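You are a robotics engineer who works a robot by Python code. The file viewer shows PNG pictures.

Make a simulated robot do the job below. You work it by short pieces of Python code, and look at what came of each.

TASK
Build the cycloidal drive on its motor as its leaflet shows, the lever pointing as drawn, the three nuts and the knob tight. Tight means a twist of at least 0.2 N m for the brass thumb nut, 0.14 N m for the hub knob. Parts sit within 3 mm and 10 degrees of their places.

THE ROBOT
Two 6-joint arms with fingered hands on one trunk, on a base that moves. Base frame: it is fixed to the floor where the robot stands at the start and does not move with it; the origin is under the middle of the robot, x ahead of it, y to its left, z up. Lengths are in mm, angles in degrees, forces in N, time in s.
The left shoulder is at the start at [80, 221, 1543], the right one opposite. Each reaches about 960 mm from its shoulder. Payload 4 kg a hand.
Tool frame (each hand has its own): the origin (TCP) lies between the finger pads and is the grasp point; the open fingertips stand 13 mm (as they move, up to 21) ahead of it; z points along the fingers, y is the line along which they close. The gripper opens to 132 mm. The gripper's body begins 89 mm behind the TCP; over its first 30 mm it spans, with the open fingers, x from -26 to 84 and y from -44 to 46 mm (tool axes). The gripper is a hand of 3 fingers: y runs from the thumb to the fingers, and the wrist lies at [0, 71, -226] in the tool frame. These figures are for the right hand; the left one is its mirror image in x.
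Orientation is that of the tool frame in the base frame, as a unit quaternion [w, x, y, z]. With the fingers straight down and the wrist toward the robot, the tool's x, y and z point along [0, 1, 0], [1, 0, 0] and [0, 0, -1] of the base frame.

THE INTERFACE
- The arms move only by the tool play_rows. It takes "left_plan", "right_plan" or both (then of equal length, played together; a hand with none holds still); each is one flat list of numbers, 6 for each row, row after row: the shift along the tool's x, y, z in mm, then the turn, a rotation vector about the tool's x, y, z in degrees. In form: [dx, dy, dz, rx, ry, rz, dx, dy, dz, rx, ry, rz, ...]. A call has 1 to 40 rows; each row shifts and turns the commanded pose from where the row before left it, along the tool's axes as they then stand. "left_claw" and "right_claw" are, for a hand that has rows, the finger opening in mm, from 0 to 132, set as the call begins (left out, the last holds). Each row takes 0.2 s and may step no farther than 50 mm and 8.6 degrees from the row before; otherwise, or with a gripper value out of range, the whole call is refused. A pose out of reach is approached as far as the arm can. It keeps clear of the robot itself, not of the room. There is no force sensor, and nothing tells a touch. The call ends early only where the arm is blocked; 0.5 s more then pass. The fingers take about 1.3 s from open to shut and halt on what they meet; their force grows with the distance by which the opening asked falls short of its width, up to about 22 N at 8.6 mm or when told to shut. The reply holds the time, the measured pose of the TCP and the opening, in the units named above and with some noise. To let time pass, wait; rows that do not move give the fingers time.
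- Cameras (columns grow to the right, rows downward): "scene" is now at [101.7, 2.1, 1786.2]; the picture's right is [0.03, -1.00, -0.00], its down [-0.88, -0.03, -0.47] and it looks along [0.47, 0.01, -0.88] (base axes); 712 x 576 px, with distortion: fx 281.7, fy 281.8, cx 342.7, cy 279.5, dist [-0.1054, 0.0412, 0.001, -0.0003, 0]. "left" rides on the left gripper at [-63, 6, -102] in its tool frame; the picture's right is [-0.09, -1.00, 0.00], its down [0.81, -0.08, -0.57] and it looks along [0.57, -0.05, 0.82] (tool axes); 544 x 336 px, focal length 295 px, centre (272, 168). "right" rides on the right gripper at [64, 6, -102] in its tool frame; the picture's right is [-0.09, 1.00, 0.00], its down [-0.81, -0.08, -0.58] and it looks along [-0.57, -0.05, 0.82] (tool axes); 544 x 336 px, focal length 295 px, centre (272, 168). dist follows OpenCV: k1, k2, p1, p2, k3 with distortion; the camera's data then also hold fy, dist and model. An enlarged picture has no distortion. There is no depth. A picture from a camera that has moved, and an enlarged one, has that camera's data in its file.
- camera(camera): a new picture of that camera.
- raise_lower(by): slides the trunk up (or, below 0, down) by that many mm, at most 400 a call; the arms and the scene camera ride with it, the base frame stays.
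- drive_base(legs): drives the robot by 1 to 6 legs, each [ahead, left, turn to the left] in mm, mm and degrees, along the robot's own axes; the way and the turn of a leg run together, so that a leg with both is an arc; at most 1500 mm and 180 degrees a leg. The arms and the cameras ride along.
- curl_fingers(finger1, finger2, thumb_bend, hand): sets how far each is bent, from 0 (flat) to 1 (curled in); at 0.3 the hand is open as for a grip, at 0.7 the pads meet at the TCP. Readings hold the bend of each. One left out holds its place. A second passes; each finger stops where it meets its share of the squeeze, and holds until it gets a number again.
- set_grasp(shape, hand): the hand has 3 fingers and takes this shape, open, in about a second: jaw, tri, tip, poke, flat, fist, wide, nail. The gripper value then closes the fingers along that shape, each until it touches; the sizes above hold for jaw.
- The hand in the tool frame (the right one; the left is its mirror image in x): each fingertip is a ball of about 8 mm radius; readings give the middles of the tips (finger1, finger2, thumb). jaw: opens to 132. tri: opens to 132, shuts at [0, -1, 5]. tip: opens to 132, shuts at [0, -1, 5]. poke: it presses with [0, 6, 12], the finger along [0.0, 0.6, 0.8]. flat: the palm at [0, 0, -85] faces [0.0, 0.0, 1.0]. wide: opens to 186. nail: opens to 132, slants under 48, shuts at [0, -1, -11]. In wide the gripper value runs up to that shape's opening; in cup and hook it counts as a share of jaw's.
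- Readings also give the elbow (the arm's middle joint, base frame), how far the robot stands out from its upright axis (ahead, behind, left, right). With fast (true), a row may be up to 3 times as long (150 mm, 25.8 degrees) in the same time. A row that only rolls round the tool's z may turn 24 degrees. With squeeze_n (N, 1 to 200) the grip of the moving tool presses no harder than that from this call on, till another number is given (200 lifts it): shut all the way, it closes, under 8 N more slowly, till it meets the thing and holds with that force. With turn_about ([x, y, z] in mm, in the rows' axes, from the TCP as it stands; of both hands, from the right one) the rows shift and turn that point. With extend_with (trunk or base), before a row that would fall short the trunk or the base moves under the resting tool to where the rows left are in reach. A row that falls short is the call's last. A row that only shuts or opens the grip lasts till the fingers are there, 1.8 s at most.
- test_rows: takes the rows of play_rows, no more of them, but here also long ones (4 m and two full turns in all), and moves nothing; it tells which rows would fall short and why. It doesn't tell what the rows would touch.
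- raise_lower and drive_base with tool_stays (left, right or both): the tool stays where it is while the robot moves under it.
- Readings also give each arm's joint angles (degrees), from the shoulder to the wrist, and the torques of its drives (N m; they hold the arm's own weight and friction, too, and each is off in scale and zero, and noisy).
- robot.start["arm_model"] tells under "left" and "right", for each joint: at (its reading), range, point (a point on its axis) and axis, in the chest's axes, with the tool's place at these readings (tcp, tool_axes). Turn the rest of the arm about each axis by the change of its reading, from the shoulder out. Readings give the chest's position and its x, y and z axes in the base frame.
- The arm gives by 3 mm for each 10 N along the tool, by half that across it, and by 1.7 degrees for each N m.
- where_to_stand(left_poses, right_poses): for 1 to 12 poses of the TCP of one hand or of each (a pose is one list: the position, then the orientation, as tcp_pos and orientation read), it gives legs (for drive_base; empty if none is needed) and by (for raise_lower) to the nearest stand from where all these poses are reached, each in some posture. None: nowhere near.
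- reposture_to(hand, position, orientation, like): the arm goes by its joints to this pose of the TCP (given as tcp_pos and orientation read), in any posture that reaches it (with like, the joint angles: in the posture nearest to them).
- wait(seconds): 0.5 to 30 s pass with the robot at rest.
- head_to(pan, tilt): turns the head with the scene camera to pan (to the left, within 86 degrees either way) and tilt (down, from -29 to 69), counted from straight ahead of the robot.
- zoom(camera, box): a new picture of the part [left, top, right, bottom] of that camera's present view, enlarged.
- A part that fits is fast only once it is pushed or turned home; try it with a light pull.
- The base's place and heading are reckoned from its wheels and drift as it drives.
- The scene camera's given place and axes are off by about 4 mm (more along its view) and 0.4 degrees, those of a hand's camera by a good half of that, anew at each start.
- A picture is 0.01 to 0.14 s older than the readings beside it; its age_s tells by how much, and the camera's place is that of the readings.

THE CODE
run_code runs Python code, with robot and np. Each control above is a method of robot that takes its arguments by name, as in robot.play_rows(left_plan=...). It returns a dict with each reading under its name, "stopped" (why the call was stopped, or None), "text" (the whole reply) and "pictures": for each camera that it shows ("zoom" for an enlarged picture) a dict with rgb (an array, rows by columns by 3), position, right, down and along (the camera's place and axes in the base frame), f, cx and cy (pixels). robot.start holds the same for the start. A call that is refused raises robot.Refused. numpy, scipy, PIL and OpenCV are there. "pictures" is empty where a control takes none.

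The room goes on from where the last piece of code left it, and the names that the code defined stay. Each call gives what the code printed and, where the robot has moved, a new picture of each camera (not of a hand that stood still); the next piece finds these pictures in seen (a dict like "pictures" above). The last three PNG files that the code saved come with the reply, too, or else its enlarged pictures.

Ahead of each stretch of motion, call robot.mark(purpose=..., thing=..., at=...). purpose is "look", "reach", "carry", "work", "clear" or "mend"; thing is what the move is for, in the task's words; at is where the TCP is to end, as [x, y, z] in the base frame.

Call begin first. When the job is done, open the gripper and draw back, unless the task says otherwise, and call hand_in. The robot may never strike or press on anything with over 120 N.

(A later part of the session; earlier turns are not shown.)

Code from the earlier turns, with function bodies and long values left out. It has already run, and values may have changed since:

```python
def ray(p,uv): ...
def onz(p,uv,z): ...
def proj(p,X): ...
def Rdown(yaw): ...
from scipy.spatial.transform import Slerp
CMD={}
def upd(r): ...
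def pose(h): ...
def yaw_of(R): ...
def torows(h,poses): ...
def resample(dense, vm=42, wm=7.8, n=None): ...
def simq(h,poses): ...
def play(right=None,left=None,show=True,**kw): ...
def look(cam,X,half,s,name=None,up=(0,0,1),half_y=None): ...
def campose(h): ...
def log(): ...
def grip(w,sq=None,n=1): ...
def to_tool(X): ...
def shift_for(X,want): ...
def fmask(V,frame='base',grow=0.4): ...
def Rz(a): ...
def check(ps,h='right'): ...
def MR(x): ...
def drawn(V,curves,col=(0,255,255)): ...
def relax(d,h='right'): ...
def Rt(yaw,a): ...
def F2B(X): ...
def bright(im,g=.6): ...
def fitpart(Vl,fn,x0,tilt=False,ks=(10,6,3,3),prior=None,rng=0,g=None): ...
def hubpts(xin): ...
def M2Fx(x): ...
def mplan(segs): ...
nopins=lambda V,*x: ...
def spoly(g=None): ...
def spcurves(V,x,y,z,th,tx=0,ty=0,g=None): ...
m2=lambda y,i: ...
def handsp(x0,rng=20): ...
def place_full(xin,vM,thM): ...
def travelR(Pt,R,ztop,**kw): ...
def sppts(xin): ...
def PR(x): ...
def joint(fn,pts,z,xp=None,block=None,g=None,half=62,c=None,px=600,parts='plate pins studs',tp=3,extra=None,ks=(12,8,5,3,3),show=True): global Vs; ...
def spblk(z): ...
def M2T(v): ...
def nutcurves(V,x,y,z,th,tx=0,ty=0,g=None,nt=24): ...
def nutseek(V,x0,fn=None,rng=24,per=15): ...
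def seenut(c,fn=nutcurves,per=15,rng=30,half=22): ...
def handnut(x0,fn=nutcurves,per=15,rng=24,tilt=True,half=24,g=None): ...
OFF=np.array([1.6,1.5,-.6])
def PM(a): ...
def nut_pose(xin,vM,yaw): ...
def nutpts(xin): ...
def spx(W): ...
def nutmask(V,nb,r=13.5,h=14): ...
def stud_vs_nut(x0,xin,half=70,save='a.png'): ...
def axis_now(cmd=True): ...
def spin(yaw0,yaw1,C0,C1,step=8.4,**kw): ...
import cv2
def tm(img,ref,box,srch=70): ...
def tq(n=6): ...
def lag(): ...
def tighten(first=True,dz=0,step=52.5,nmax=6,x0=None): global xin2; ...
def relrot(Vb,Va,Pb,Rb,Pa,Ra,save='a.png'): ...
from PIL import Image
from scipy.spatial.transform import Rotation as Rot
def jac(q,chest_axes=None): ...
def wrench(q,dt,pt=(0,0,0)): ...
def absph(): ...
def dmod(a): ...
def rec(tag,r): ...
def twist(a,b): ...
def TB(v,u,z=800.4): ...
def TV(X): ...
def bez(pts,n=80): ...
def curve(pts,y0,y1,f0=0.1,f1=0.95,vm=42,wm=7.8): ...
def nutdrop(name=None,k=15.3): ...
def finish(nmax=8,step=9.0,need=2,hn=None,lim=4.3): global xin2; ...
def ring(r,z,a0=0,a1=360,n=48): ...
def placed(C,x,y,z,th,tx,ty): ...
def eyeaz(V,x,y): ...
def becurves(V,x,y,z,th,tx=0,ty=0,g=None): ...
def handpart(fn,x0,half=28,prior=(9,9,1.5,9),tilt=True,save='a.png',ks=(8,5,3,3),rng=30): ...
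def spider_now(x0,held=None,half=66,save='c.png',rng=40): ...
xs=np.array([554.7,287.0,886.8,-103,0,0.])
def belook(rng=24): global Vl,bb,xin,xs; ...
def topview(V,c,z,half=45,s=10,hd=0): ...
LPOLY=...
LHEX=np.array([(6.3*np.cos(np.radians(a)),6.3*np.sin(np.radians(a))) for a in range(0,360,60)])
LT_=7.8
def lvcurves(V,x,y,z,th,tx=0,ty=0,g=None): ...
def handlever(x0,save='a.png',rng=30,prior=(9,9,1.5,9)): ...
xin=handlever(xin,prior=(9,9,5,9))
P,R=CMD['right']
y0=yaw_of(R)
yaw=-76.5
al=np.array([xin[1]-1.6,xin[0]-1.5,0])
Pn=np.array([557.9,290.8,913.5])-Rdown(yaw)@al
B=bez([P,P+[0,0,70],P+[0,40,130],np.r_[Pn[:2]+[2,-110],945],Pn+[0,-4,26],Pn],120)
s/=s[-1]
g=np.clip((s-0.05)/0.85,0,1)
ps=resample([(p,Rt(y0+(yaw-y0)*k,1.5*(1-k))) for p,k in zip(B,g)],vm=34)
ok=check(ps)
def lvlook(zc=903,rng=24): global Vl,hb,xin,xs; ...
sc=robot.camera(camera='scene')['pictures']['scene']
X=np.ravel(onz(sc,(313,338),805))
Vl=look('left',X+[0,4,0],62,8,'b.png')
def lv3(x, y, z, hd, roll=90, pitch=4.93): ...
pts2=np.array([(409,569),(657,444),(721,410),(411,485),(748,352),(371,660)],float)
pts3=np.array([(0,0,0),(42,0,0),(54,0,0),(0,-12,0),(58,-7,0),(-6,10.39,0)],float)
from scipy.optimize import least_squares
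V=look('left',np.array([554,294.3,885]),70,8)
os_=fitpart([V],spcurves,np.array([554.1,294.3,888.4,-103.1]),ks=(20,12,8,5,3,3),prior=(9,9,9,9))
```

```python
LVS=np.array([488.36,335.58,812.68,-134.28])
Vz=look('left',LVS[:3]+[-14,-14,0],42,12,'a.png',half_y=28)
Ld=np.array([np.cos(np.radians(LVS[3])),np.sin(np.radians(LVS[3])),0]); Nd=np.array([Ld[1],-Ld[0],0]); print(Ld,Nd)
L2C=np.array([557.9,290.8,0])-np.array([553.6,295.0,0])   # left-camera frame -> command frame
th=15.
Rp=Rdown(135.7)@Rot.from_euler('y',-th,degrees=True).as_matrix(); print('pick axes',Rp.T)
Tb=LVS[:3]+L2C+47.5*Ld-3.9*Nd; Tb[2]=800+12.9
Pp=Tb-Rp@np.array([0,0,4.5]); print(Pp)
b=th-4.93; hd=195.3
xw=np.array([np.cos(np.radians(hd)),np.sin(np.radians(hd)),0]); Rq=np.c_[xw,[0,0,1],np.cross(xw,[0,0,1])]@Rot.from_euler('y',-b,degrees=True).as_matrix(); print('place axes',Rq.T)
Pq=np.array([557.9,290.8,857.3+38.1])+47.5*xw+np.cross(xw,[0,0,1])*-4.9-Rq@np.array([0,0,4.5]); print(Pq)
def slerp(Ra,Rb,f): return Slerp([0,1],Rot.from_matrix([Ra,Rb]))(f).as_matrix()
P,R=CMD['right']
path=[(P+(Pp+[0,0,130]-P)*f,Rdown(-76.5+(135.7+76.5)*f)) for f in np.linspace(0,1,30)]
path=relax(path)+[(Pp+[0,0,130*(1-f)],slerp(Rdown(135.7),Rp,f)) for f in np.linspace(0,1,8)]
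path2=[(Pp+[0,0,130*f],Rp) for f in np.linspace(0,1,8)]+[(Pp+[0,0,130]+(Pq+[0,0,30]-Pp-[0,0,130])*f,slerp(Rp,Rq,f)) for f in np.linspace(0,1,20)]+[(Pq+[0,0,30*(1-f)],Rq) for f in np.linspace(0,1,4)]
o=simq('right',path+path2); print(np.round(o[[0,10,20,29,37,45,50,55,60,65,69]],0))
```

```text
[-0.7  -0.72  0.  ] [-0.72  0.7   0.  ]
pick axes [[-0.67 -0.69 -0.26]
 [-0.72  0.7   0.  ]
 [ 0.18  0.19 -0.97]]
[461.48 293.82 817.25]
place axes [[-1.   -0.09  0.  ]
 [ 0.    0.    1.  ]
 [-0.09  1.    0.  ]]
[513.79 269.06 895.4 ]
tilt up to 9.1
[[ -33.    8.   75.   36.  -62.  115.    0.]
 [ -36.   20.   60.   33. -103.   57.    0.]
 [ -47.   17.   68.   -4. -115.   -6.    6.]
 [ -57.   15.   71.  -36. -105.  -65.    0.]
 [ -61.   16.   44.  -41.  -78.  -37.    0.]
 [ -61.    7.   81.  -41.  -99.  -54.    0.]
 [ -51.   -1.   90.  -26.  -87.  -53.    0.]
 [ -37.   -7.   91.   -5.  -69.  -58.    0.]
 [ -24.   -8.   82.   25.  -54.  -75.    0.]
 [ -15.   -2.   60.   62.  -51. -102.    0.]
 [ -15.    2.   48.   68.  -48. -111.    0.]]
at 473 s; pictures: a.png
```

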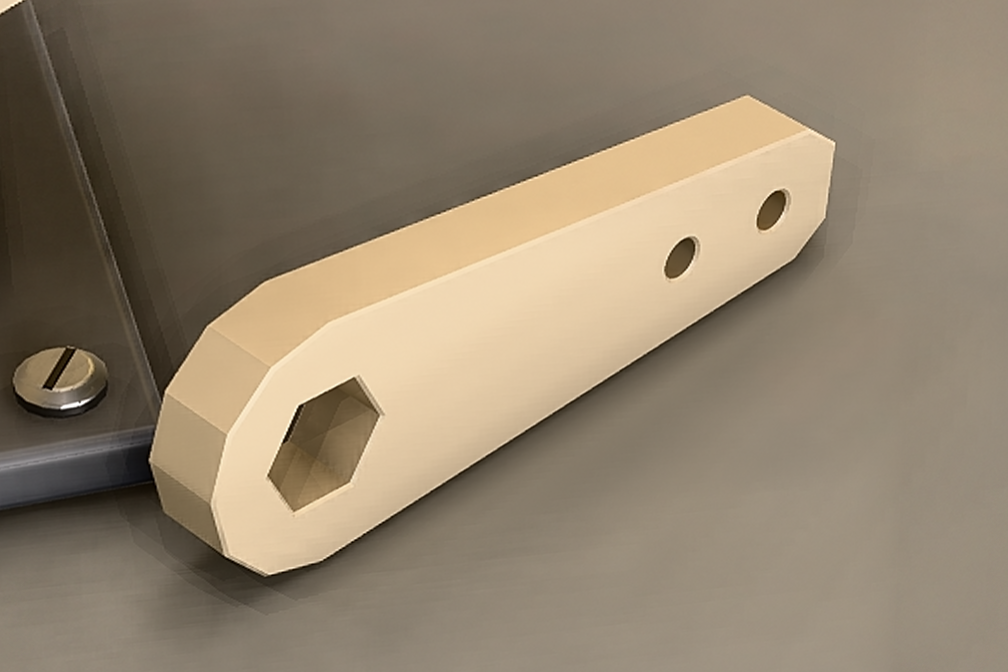

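```python
robot.mark(purpose='mend',thing='lever',at=[float(v) for v in Pp.round(0)])
P,R=CMD['right']
r=play(right=[(P+[-2,0,10],R),(P+[-8,1,24],Rdown(-70)),(P+[-14,2,30],Rdown(-63))])
r=robot.set_grasp(shape='jaw',hand='right'); upd(r)
P,R=CMD['right']; Ph=Pp-Rp[:,2]*32
B=bez([P,P+[-40,0,4],np.r_[Ph[:2]+[-6,-4],955],np.r_[Ph[:2]+[-12,-12],935],Ph],160)
s=np.r_[0,np.cumsum(np.linalg.norm(np.diff(B,axis=0),axis=1))]; s/=s[-1]; g=np.clip(s/0.66,0,1); g2=np.clip((s-0.45)/0.4,0,1)
dense=[(p,Rdown(-63+(135.7+63)*k)@Rot.from_euler('y',-th*k2,degrees=True).as_matrix()) for p,k,k2 in zip(B,g,g2)]
ps=resample(relax(dense),vm=26,wm=12); print(len(ps)); print(np.array([np.r_[p[0],yaw_of(p[1])] for p in ps]).round(0))
t=robot.test_rows(right_plan=torows('right',ps)); print(t['text'][:300])
```

```text
right t 474.6 pos [519.7 286.3 942.3] err [-3.58 -0.13 -1.2 ] rot err [-0.31 -0.19  0.29] yaw -62.7 w 0.0
tilt up to 12.3
22
[[522. 286. 944. -61.]
 [518. 286. 944. -54.]
 [512. 286. 945. -42.]
 [506. 286. 945. -31.]
 [500. 286. 946. -19.]
 [494. 286. 946.  -8.]
 [488. 285. 947.   3.]
 [483. 285. 947.  15.]
 [477. 285. 946.  26.]
 [471. 284. 945.  37.]
 [465. 283. 943.  49.]
 [460. 283. 940.  60.]
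 [457. 282. 935.  71.]
 [454. 282. 929.  82.]
 [452. 282. 923.  94.]
 [451. 282. 918. 105.]
 [451. 282. 912. 117.]
 [451. 282. 906. 128.]
 [451. 283. 893. 136.]
 [453. 285. 868. 136.]
 [455. 287. 853. 136.]
 [456. 288. 848. 136.]]
every row is in reach
right fingertips at the last pose, as now bent (base frame): [[394.0, 328.0, 838.0], [410.0, 345.0, 844.0], [506.0, 236.0, 843.0]]
at 475 s; pictures: scene, right
```

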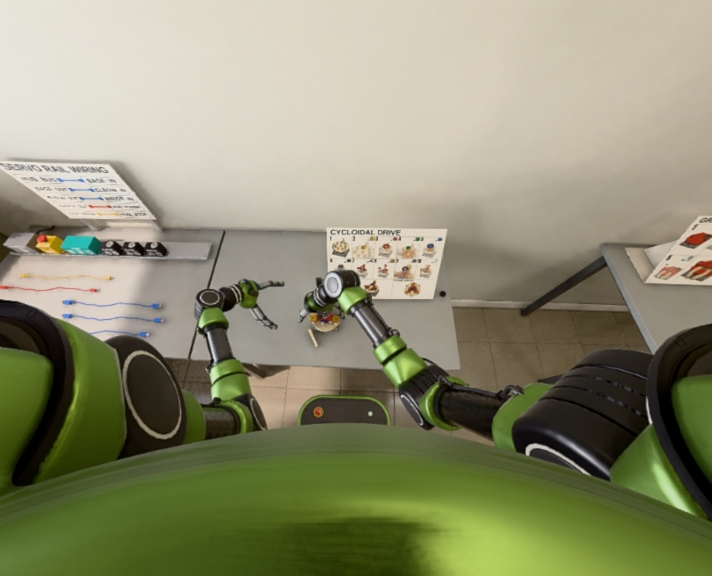

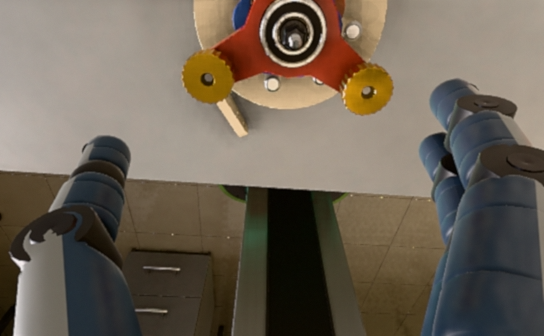

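```python
r=play(right=ps,right_claw=22,squeeze_n=200,fast=True); print(r['right_fingertips'])
def lv6(V,x,y,z,a,b,c,R0=None):
    """general pose: top-face hex centre and a small rotation (base axes) on top of R0"""
    M=Rot.from_rotvec(np.radians([a,b,c])).as_matrix()@R0; o=np.array([x,y,z])
    return M,o
def lvmodel(V,M,o):
    e=M.T@(np.array(V.get('eye',V['position']),float)-o); C=[]; n=len(LPOLY)
    top=e[2]>0; bot=e[2]<-LT_; vis=[]
    for i in range(n):
        a,b=LPOLY[i],LPOLY[(i+1)%n]; L=np.linalg.norm(b-a); t=(b-a)/L; nr=np.array([t[1],-t[0]])
        vis.append(np.dot(e[:2]-(a+b)/2,nr)/np.linalg.norm(e-np.r_[(a+b)/2,-4]))
    for i in range(n):
        a,b=LPOLY[i],LPOLY[(i+1)%n]; L=np.linalg.norm(b-a); t=(b-a)/L
        p=a+np.linspace(0.7,L-0.7,max(4,int(L/1.5)))[:,None]*t; f=vis[i]>0.08
        if top or f: C.append(np.c_[p,np.full(len(p),-0.15)])
        if bot or f: C.append(np.c_[p,np.full(len(p),-LT_+0.1)])
        if vis[i]*vis[i-1]<0: C.append(np.c_[np.tile(a,(6,1)),np.linspace(-0.8,-LT_+0.8,6)])
    el=e[2]/np.linalg.norm(e)
    if abs(el)>0.22:
        z=-0.15 if top else -LT_+0.1
        for i in range(6):
            a,b=LHEX[i],LHEX[(i+1)%6]; p=a+np.linspace(0.15,0.85,5)[:,None]*(b-a); C.append(np.c_[p*0.985,np.full(5,z)])
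        for xh in (42,54): C.append(ring(2.1,z,n=14)+[xh,0,0])
    return [c@M.T+o for c in C]
V=look('right',Tb+[12,12,0],46,9); fmask(V)
M0=lv3(0,0,0,LVS[3],roll=-90); print(M0.T)
o0=LVS[:3]+np.array([555.5,286.5,887.3])-np.array([553.6,295,888.5])
drawn(V,lvmodel(V,M0,o0)).save('a.png')
Vl=look('left',LVS[:3]+[-25,-25,22],62,7,'b.png')
```

```text
right t 480.4 pos [450.9 286.  848.2] err [-4.79 -1.89  0.04] rot err [-0.23 -0.32  0.19] yaw 136.0 w 20.8
[[11.7, 19.3, 5.3], [-11.5, 19.3, 4.6], [0.0, -20.7, 4.0]]
[[-0.7  -0.71 -0.09]
 [ 0.06  0.06 -1.  ]
 [ 0.72 -0.7   0.  ]]
at 480 s; pictures: scene, right, a.png, b.png
```

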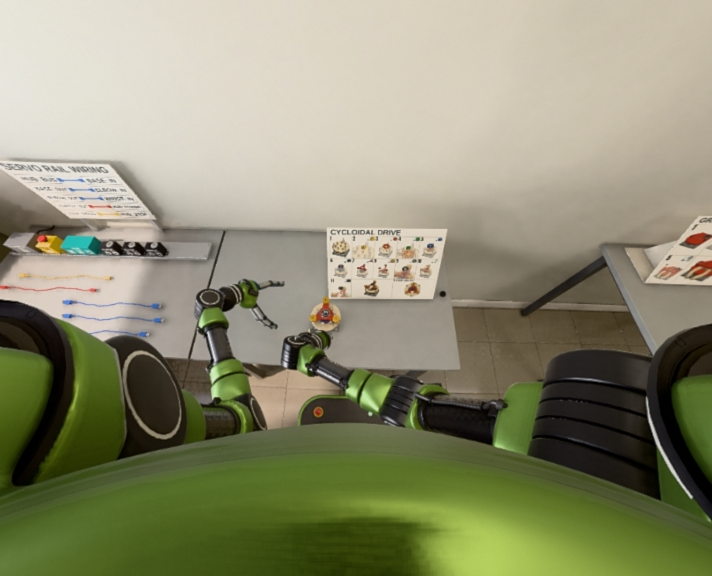

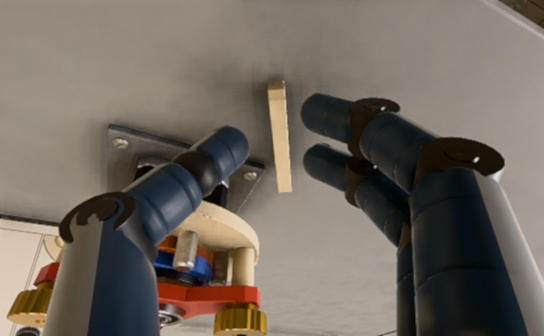

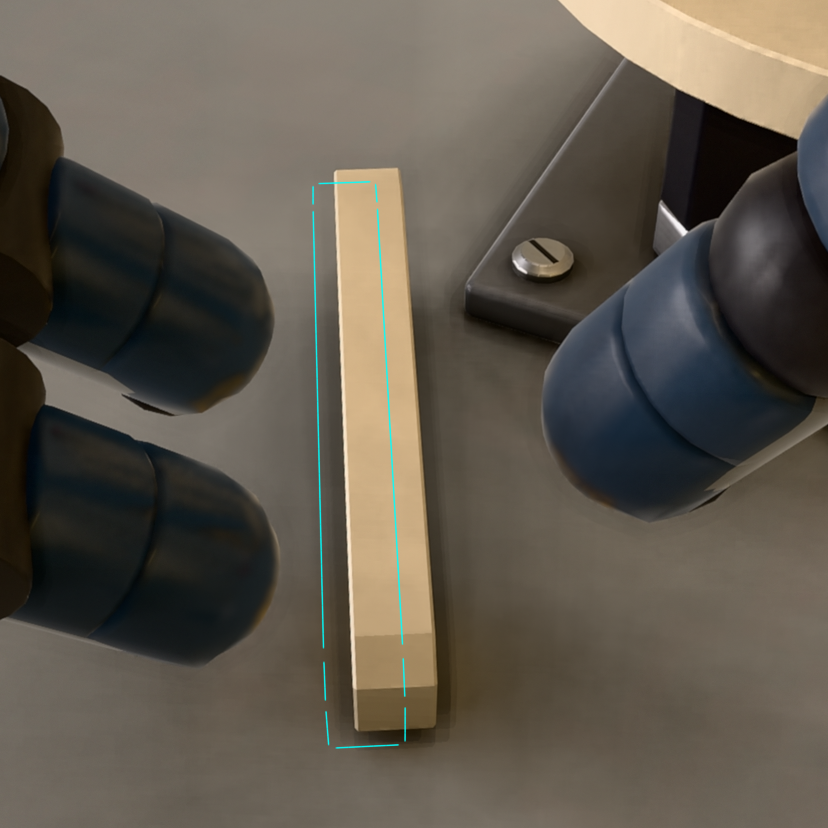

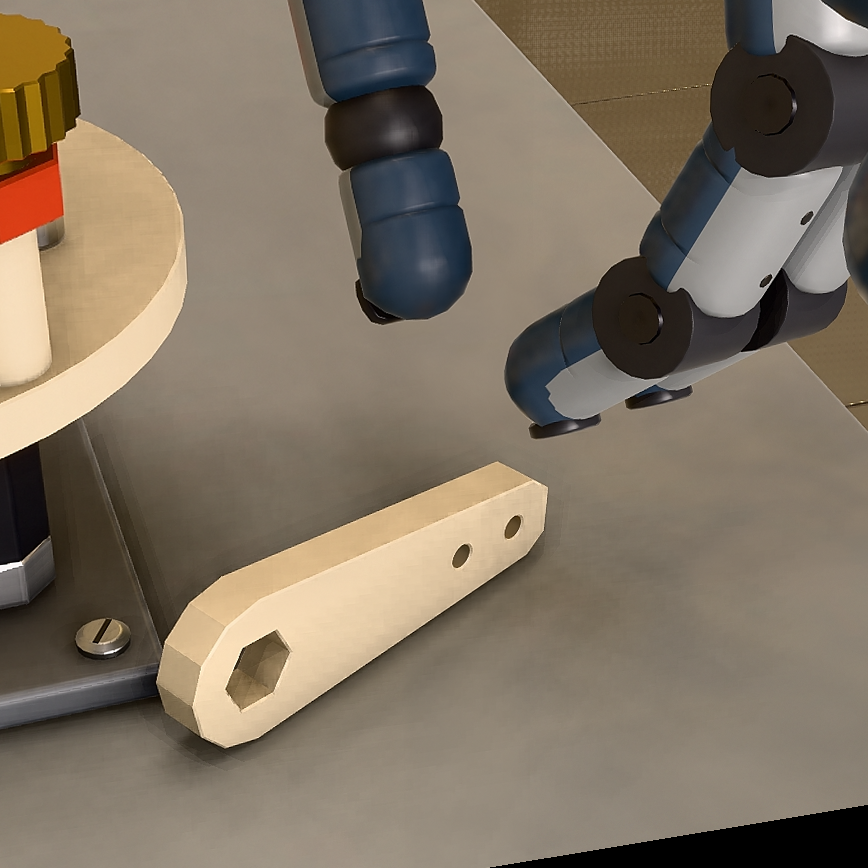

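```python
def lvlocal(V,M,o):
    return [(c-o)@M for c in lvmodel(V,M,o)]
def fitlever(Vs,M0,o0,prior=(9,9,9,4,4,4),ks=(10,6,4,3,3),rng=0,shift=None):
    """6-DOF fit in one or more views; returns M,o"""
    M,o=M0.copy(),np.array(o0,float)
    for it in range(2):
        loc={id(V['rgb']):lvlocal(V,M,o) for V in Vs}
        for V in Vs: V['loc']=loc[id(V['rgb'])]
        Mb=M.copy()
        def fn(V,x,y,z,th,tx=0,ty=0,g=None):
            Mm=Rot.from_rotvec(np.radians([tx,ty,th])).as_matrix()@Mb
            return [c@Mm.T+[x,y,z] for c in V['loc']]
        out=fitpart(Vs,fn,np.r_[o,0,0,0],tilt=True,ks=ks if it==0 else (4,3,3),prior=(prior[0],prior[1],prior[2],prior[5],prior[3],prior[4]),rng=rng if it==0 else 0)
        x_=out[0]; o=x_[:3].copy(); M=Rot.from_rotvec(np.radians([x_[4],x_[5],x_[3]])).as_matrix()@Mb
    print('fit',out[1]); return M,o
M0=lv3(0,0,0,LVS[3],roll=90); print(M0.T)
M1,o1=fitlever([V],M0,o0+4.5*Nd,prior=(9,9,0.3,0.1,0.1,4),rng=40); print(o1,M1.T, np.degrees(np.arctan2(M1[1,0],M1[0,0])))
drawn(V,lvmodel(V,M1,o1)).save('a.png')
gp=o1+M1@np.array([47.5,0,-3.9]); print('axis point in tool',to_tool(gp))
```

```text
[[-0.7  -0.71 -0.09]
 [-0.06 -0.06  1.  ]
 [-0.72  0.7   0.  ]]
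fit (0.25, 114, 114)
[483.69 327.83 816.08] [[-0.7  -0.72 -0.  ]
 [-0.   -0.    1.  ]
 [-0.72  0.7   0.  ]] -134.2178020879886
axis point in tool [ 3.11  3.61 32.41]
at 480 s; pictures: a.png
```

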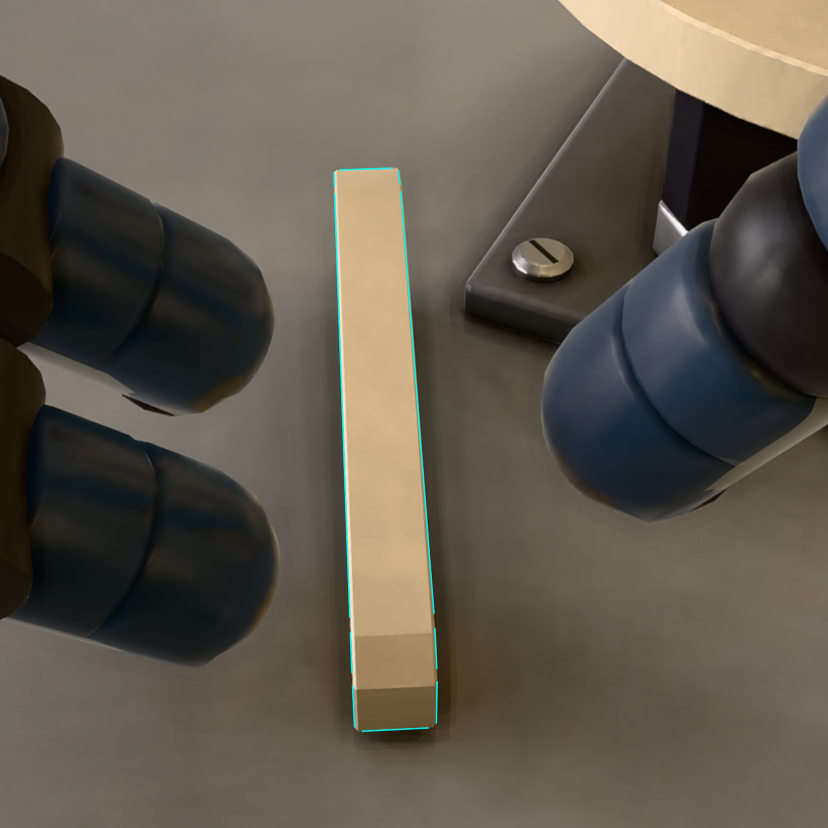

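```python
p2=np.array([(354,636),(432,633),(355,690),(435,686),(358,730),(435,727),(335,170),(399,168.5)],float)
p3=np.array([(58,7,-0.2),(58,7,-7.6),(62,4,-0.2),(62,4,-7.6),(62,-4,-0.2),(62,-4,-7.6),(0,12,-0.2),(0,12,-7.6)],float)
def f(p): return np.r_[(proj(V,p3@lv3(*p,roll=90).T+p[:3])-p2).ravel(),(p[2]-812.4)*3]
o=least_squares(f,np.r_[o1[:2],812.4,-134.2]); print(o.x,np.round(o.fun,1))
M1=lv3(*o.x,roll=90); o1=o.x[:3]
gp=o1+M1@np.array([47.0,4.7,-3.9]); print(gp,'grip point in tool',to_tool(gp))
```

```text
[ 485.3   329.31  816.94 -134.15] [-1.2 -2.5  1.3 -3.4  0.1 -1.6  0.7 -1.6 -0.8  1.2 -0.6  0.3 -0.1  6.7  0.6  6.  13.6]
[455.2  292.7  817.59] grip point in tool [ 0.3   3.42 31.37]
at 480 s; pictures: none, as the robot has not moved
```

```python
p3[6:,:2]=(-6,10.39)
o=least_squares(f,np.r_[o1[:2],812.4,-134.2]); print(o.x,np.round(o.fun,1))
M1=lv3(*o.x,roll=90); o1=o.x[:3]
gp=o1+M1@np.array([47.0,4.7,-3.9]); print(gp,'grip point in tool',to_tool(gp))
for nm,tp in (('f1',(12,0,5)),('f2',(-12,0,5)),('th',(0,0,4))):
    P,R=pose('right'); c_=gp+R@(np.array(tp)-[0,0,4.6]); print(nm,M1.T@(c_-o1),c_[2]-(o1[2]-11.96))
```

```text
[ 487.53  331.34  812.48 -134.21] [ 0.5  0.6 -0.1 -0.1  1.6 -0.5 -0.7 -0.3  0.6  0.7 -2.   0.   1.5  0.1 -1.5 -0.5  0.3]
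[457.39 294.77 813.13] grip point in tool [-1.47  3.31 36.45]
f1 [58.74  2.2  -3.94] 9.099792955979296
f2 [35.12  6.42 -3.86] 15.33468940044952
th [47.11  5.29 -3.9 ] 13.182883250484451
at 480 s; pictures: none, as the robot has not moved
```

```python
dP=shift_for(gp,np.array([1.6,1.3,4.1])); print(dP)
P,R=CMD['right']; lat=dP-R[:,2]*np.dot(dP,R[:,2]); ax=dP-lat
r=play(right=[(P+lat+ax*f,R) for f in (0.3,0.65,0.88,1)]); print(r['right_fingertips'],r['right_joint torques'])
V=look('right',gp+[12,12,0],46,9); drawn(V,lvmodel(V,M1,o1)).save('a.png')
Vl=look('left',LVS[:3]+[-25,-25,10],50,9,'b.png')
```

```text
[  6.49   9.38 -30.49]
right t 481.6 pos [457.6 295.7 817.9] err [-4.58 -1.57  0.24] rot err [-0.24 -0.34  0.34] yaw 136.1 w 20.9
[[11.2, 18.3, 4.6], [-11.5, 19.3, 4.6], [0.0, -20.7, 4.0]] [0.08, 11.31, 0.27, 3.69, -0.44, -0.21, -0.11]
at 482 s; pictures: scene, right, a.png, b.png
```

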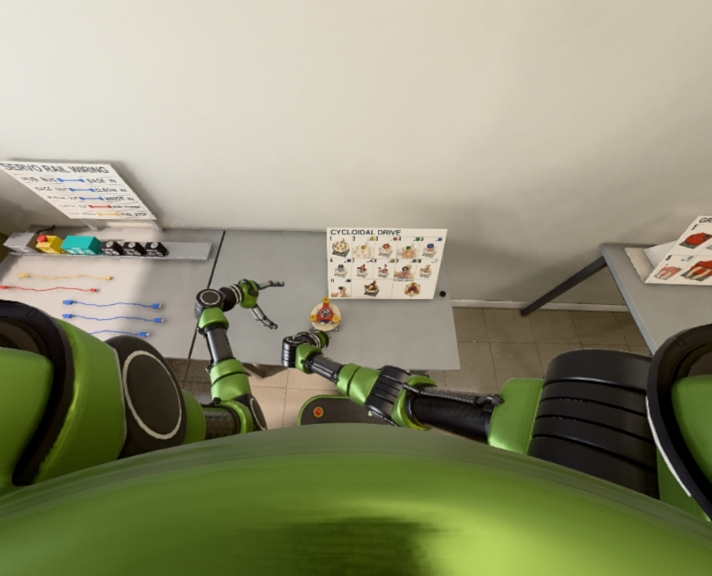

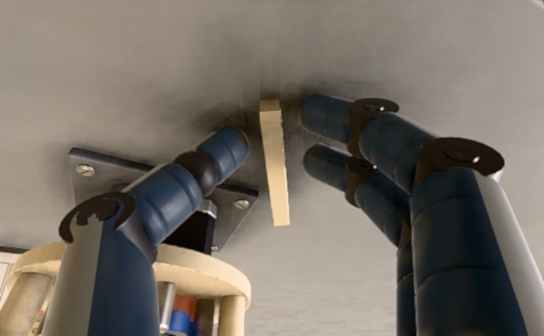

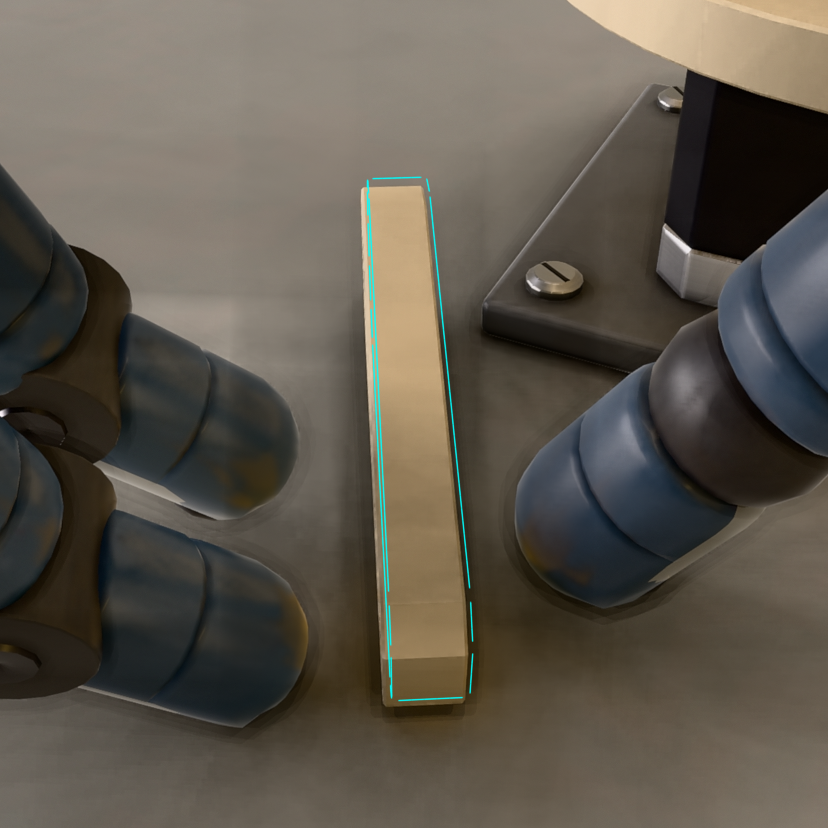

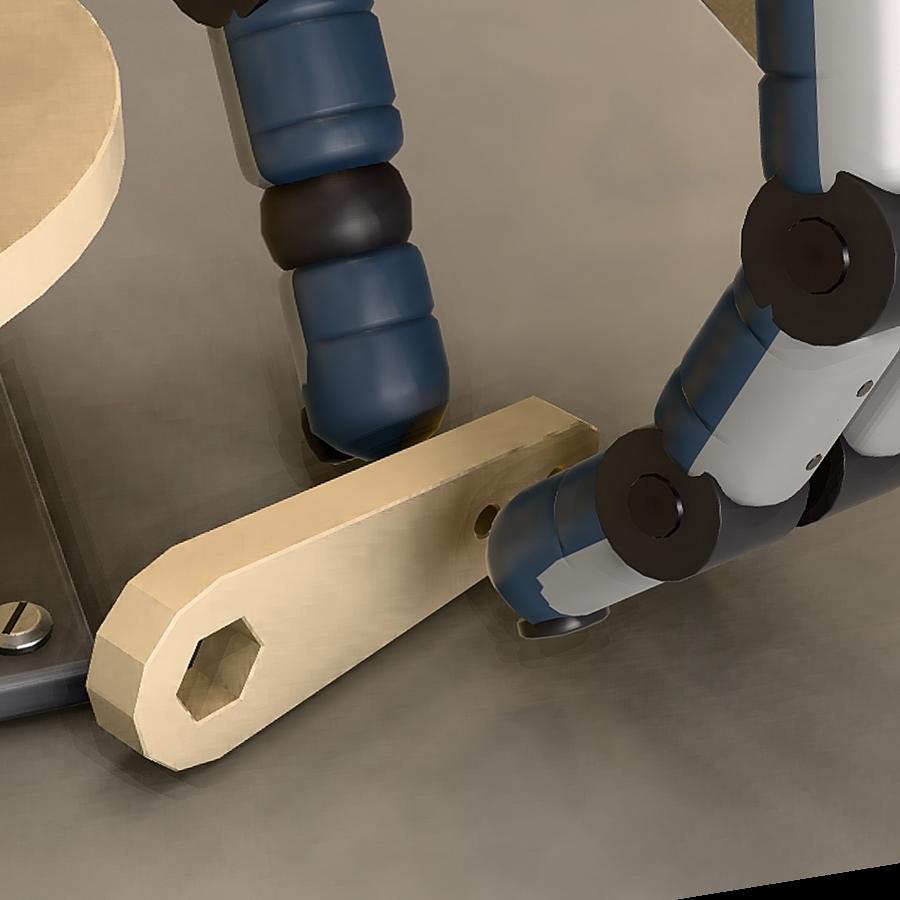

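```python
p2=np.array([(386,605),(465,601),(387,659),(468,654),(385,705),(464,702),(364,188),(422,186)],float)
o=least_squares(lambda p:np.r_[(proj(V,p3@lv3(*p,roll=90).T+p[:3])-p2).ravel(),(p[2]-812.4)*1],np.r_[o1,-134.2]); print(o.x,np.round(o.fun,1))
M1=lv3(*o.x,roll=90); o1=o.x[:3]; gp=o1+M1@np.array([47.0,4.7,-3.9]); tg=to_tool(gp); print(tg)
P,R=pose('right')
for nm,tp in zip(('f1','f2','th'),r['right_fingertips']):
    c_=gp+R@(np.array(tp)+OFF-tg); print(nm,M1.T@(c_-o1),c_[2]-(o1[2]-11.96))
Image.fromarray(V['rgb']).resize((300,300)).save('a.png')
```

```text
[ 487.68  332.08  810.84 -134.14] [-0.8 -0.7 -1.1 -0.1  0.4 -0.3 -1.4  1.   3.2  0.7 -0.3  0.   0.4 -0.6 -0.4 -0.3 -1.6]
[1.78 0.61 5.22]
f1 [58.14  3.83 15.25] 10.782231571390525
f2 [35.8   7.82 16.36] 16.675114642119524
th [ 47.07   6.66 -23.69] 14.550437311198152
at 482 s; pictures: a.png
```

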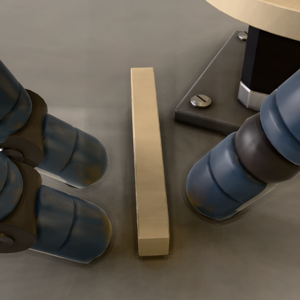

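```python
P,R=CMD['right']; f1=P+R@np.array([11.5,0,4.6])
R2=R@Rot.from_euler('y',3.5,degrees=True).as_matrix(); P2=f1+[0,0,-1.5]+0.8*Ld-0.3*Nd-R2@np.array([11.5,0,4.6])
r=play(right=[(P2,R2)]); print(r['right_fingertips'],r['right_joint torques'])
r=grip(0,9); robot.wait(seconds=0.5)
robot.mark(purpose='carry',thing='lever',at=[514,269,895])
r=play(right=[(P2+[0,0,3],R2),(P2+[0,0,12],R2)]); print(r['right_fingertips'])
V=look('right',gp+[12,12,12],46,9,'a.png')
Vl=look('left',LVS[:3]+[-22,-22,14],50,9,'b.png')
```

```text
right t 482.3 pos [458.9 296.4 816.4] err [-3.24 -0.4   0.86] rot err [-0.13 -0.03  0.31] yaw 136.0 w 21.1
[[11.8, 19.3, 5.5], [-11.5, 19.3, 4.6], [0.0, -20.7, 4.0]] [0.56, 10.8, 0.35, 2.95, -0.5, -0.19, -0.05]
right t 483.8 pos [459.4 296.6 815.9] err [-2.74 -0.2   0.36] rot err [ 0.03 -0.08  0.21] yaw 135.9 w 4.6
[[12.1, 12.8, 3.5], [-11.9, 9.8, 5.8], [0.2, -9.1, 3.8]] [0.67, 0.69, 0.7]
right t 485.5 pos [457.6 294.3 825.6] err [-4.54 -2.5  -1.94] rot err [-0.09 -0.13  0.3 ] yaw 136.0 w 5.3
[[11.8, 13.1, 5.0], [-12.6, 8.9, 4.9], [0.5, -9.6, 4.3]]
at 485 s; pictures: scene, right, a.png, b.png
```

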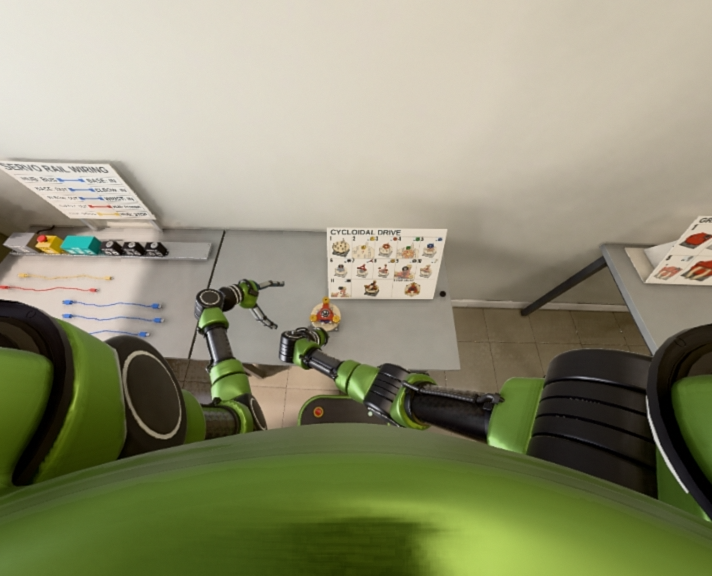

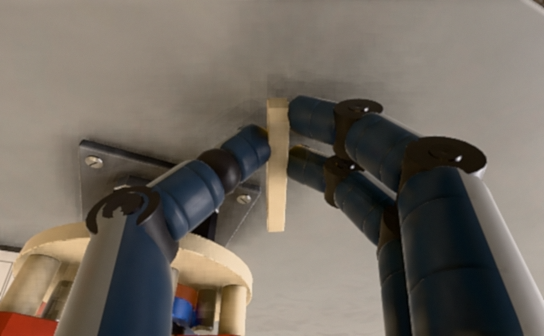

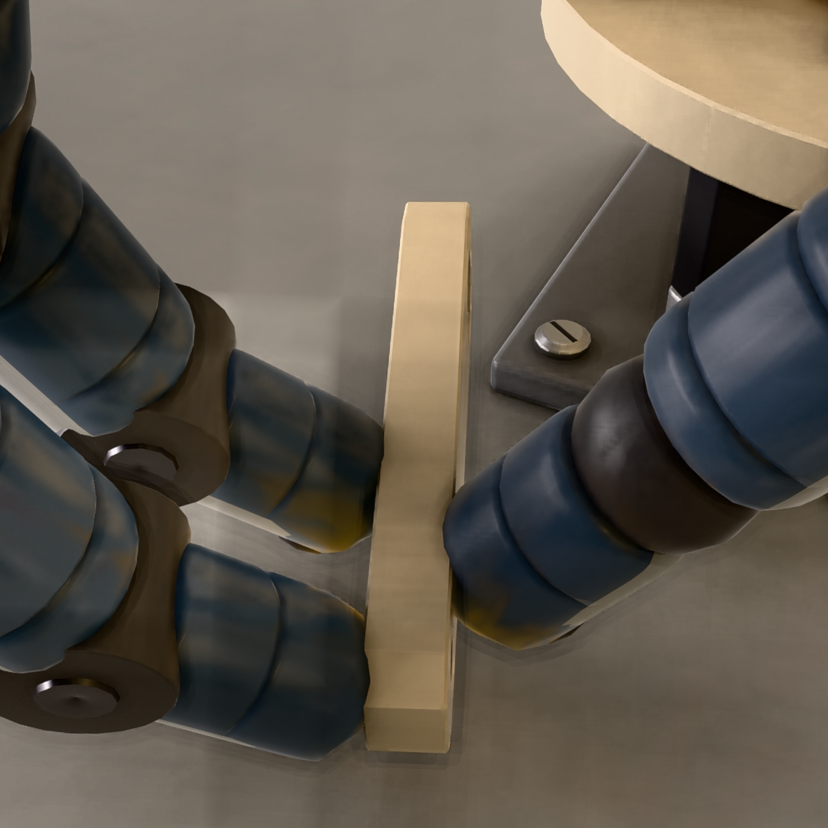

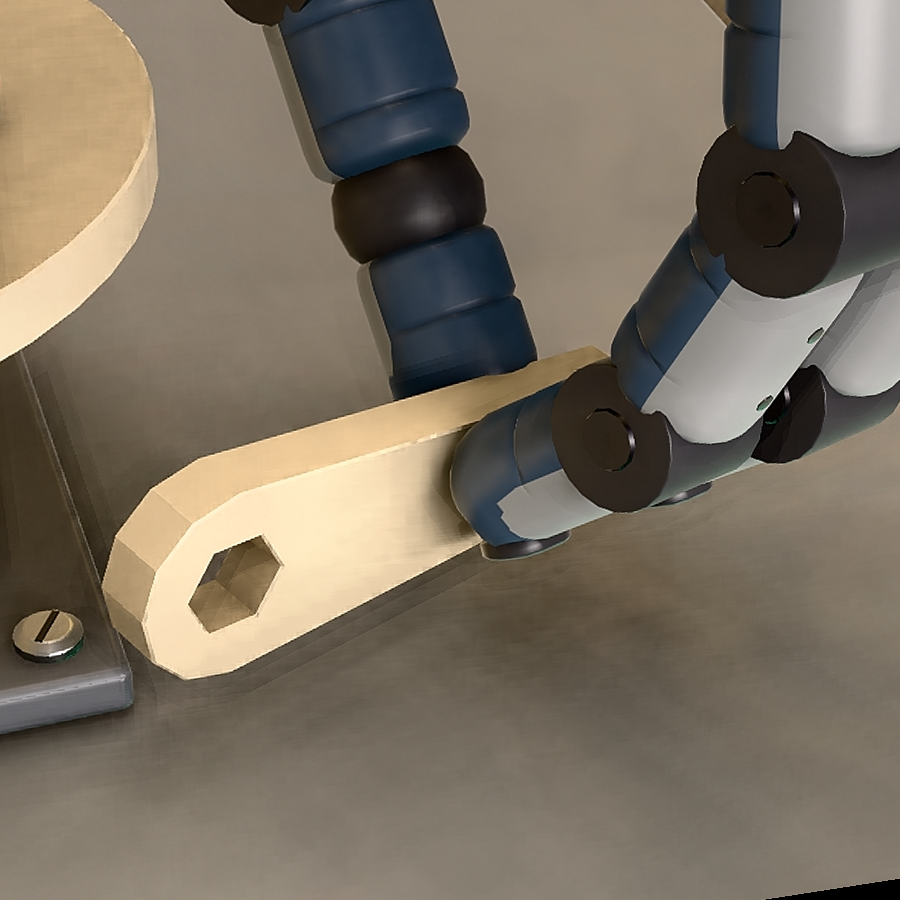

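```python
def lpnp(V,p2,p3,M0,o0,w=0.0):
    def f(p): return np.r_[(proj(V,p3@(Rot.from_rotvec(np.radians(p[3:])).as_matrix()@M0).T+p[:3])-p2).ravel(),w*p[3:]]
    o=least_squares(f,np.r_[o0,0,0,0]); print(np.round(o.fun,1)); return Rot.from_rotvec(np.radians(o.x[3:])).as_matrix()@M0,o.x[:3]
Ml,ol=lpnp(Vl,np.array([(237,584),(240,489),(193,523),(157,579),(147,640),(199,458),(153,490),(116,540),(592,346),(186,680)],float),
           np.array([(0,0,0),(0,12,-0.2),(-6,10.39,-0.2),(-10.39,6,-0.2),(-12,0,-0.2),(0,12,-7.6),(-6,10.39,-7.6),(-10.39,6,-7.6),(58,7,-7.6),(-6,-10.39,-0.2)],float),M1,LVS[:3]+[5,-5,10],0.1)
print(Ml.T,ol)
Mr,or_=lpnp(V,np.array([(367,653),(448,656),(365,708),(447,711),(367,750),(448,752),(407,202),(466,202)],float),p3,Ml,o1+[5,-5,10],0.5)
print(Mr.T,or_)
drawn(Vl,lvmodel(Vl,Ml,ol)).save('b.png'); drawn(V,lvmodel(V,Mr,or_)).save('a.png')
```

```text
[  1.    4.5   1.9   4.5   1.3   2.3   0.9  -4.3  -3.4 -12.8  -0.5   2.1  -1.8   1.1  -0.5  -0.4  -0.4  -2.7   1.5   5.7  -0.1  -0.1  -0.6]
[[-0.76 -0.65 -0.09]
 [-0.09 -0.04  1.  ]
 [-0.65  0.76 -0.03]] [488.96 334.8  824.24]
[ 0.4 -0.6 -0.3 -0.6  0.4 -0.2 -0.9 -0.   2.4  0.3 -1.9  1.4  0.1 -0.7 -0.2  0.4  0.4  0.2 -0. ]
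[[-0.76 -0.64 -0.1 ]
 [-0.08 -0.05  1.  ]
 [-0.65  0.76 -0.01]] [488.01 326.55 820.75]
at 485 s; pictures: b.png, a.png
```

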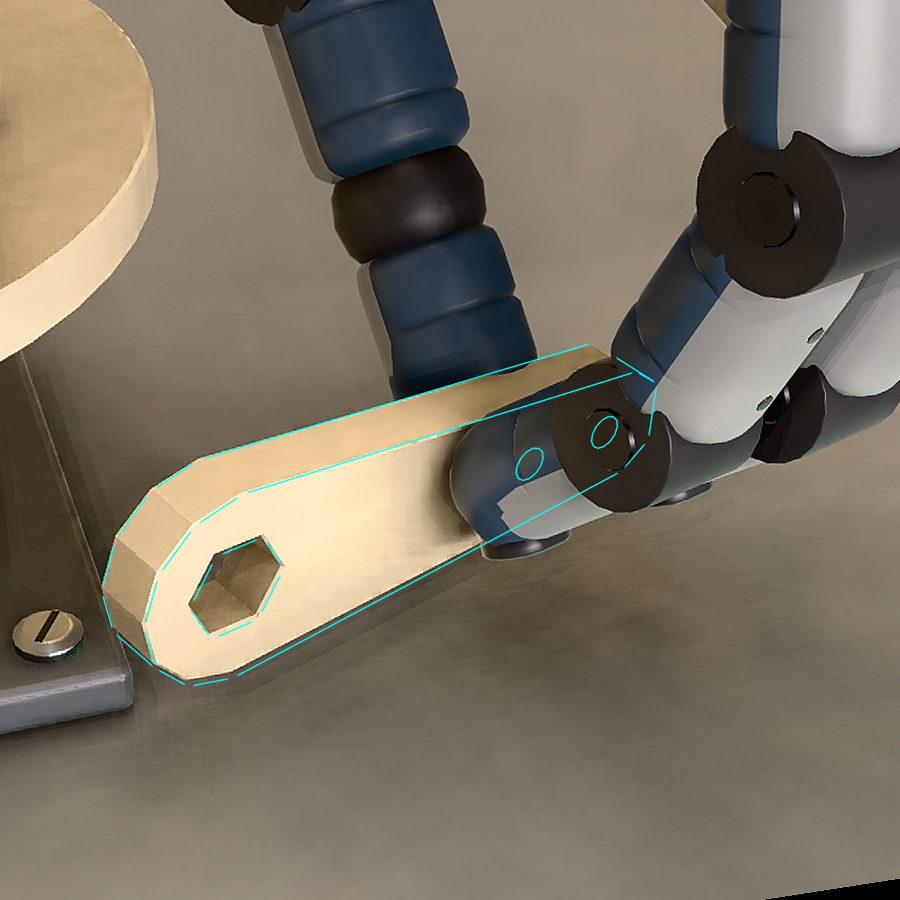

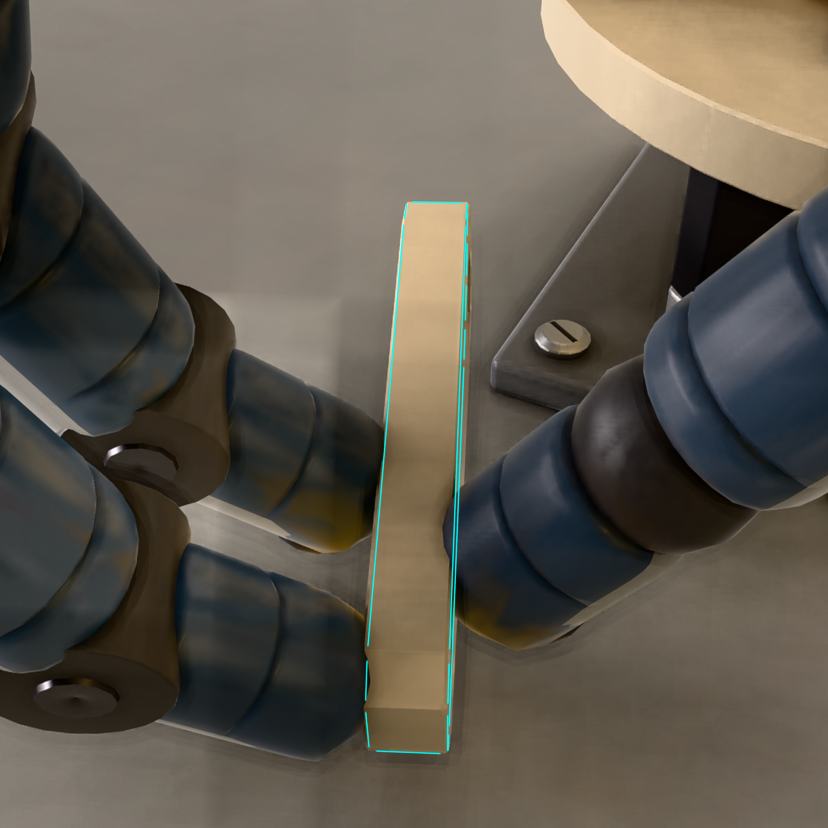

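```python
Pc,Rc=campose('right') if False else (None,None)
def onplane(V,uv,P0,n):
    o,d=ray(V,uv); return o+d*np.dot(P0-o,n)/np.dot(d,n)
P,R=pose('right')
raw=robot.camera(camera='right')['pictures']['right']
Vt=look('right',P+R@np.array([1.6,-28,-22]),42,10,'a.png')
O_=F2B(np.array([1.5,1.6,0.6]))[0]; Rr_=np.c_[F2B(np.array([1.5,2.6,0.6]))[0]-O_,F2B(np.array([2.5,1.6,0.6]))[0]-O_,F2B(np.array([1.5,1.6,-0.4]))[0]-O_]
Mt=Rr_.T@Mr; ot=Rr_.T@(or_-O_); print(Mt.T,ot)
# thumb plane, rectified: x = tool y, y = tool z
s=8; ys=np.arange(-70,15,1/s); zs=np.arange(-75,20,1/s)
X=O_+ys[None,:,None]*Rr_[:,1]+zs[:,None,None]*Rr_[:,2]
uv=proj(Vt,X.reshape(-1,3)).reshape(len(zs),len(ys),2).astype(np.float32)
im=bright(cv2.remap(Vt['rgb'],uv[...,0],uv[...,1],cv2.INTER_LINEAR),0.6).copy()
for y in range(-70,15,10): cv2.line(im,((y+70)*s,0),((y+70)*s,im.shape[0]),(0,255,255),1)
for z in range(-70,20,10): cv2.line(im,(0,(z+75)*s),(im.shape[1],(z+75)*s),(0,255,255),1)
Image.fromarray(im).save('b.png')
```

```text
[[ 0.99  0.1  -0.1 ]
 [-0.11  0.02 -0.99]
 [-0.1   0.99  0.03]] [-44.81   0.35  13.78]
at 485 s; pictures: a.png, b.png
```

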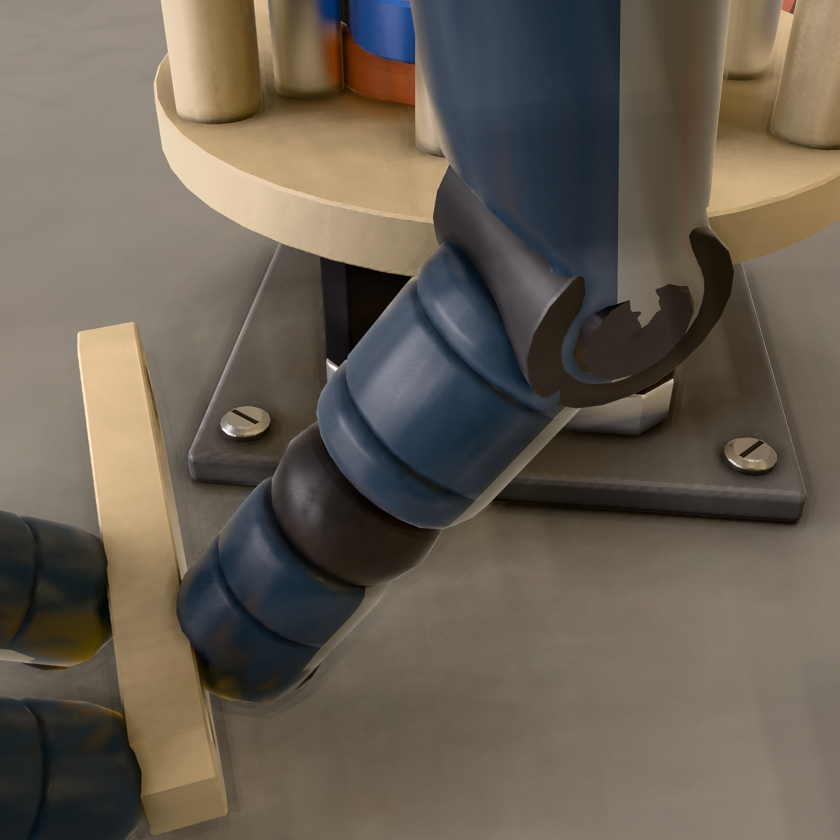

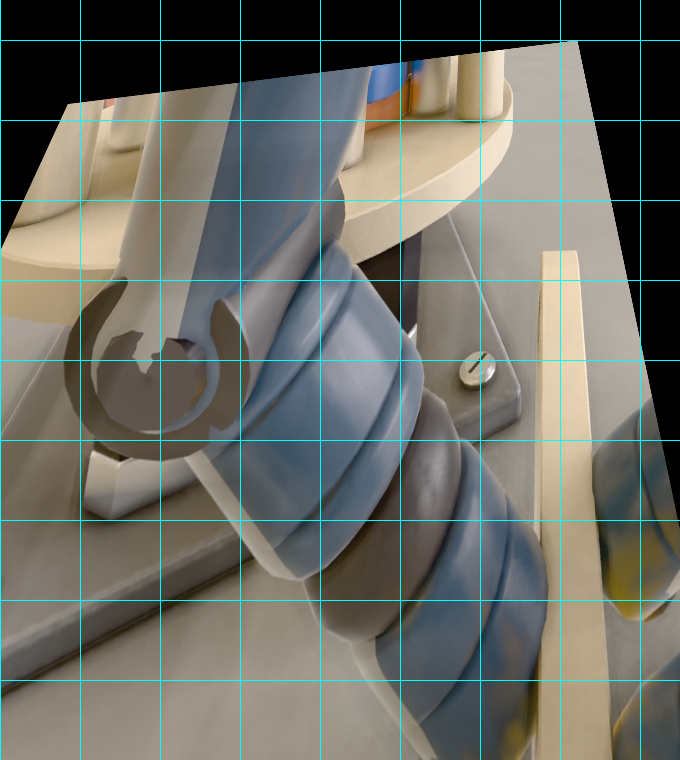

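```python
def thumbclear(Mt,ot,zb=34.2,hd=268,shift=(0,0,0),dy=0,RP=53.5):
    Mw=Rz(hd); Rw=Mw@Mt.T; Pw=np.array([0,0,zb+7.8])-Rw@ot+shift
    ch=[((0,-9.6+dy,4.3),8.3),((0,-22+dy*0.85,-10),9.3),((0,-41+dy*0.5,-42),9.8),((0,-45,-100),11)]
    best=(99,None)
    for (a,ra),(b,rb) in zip(ch[:-1],ch[1:]):
        for t in np.linspace(0,1,21):
            X=Pw+Rw@(np.array(a)*(1-t)+np.array(b)*t); rr=np.hypot(*X[:2])
            d=np.hypot(max(rr-RP,0),max(X[2],-6-X[2],0))-(ra*(1-t)+rb*t)
            if d<best[0]: best=(round(d,1),X.round(0))
    return best
for zb in (34.2,36,38,40): print(zb,thumbclear(Mt,ot,zb))
for g in (5.7,10):
    Rg=Rot.from_euler('z',-g,degrees=True).as_matrix(); c0=np.array([0,0,4.5]); print(g,(Rg@Mt)[:,0],thumbclear(Rg@Mt,c0+Rg@(ot-c0)))
V2=look('left',np.array([554,294.3,862]),66,8)
for rr in (53,53.5,54):
    pass
drawn(V2,[ring(53.5,0)+[553.6,295,858.3]]).resize((700,700)).save('a.png')
```

```text
34.2 (np.float64(-3.8), array([ 34., -47.,   4.]))
36 (np.float64(-2.6), array([ 36., -47.,   5.]))
38 (np.float64(-1.1), array([ 37., -47.,   6.]))
40 (np.float64(0.3), array([ 37., -47.,   8.]))
5.7 [ 0.99 -0.   -0.1 ] (np.float64(-2.3), array([ 32., -50.,   5.]))
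10 [ 0.99 -0.07 -0.1 ] (np.float64(-0.9), array([ 30., -52.,   6.]))
at 485 s; pictures: a.png
```

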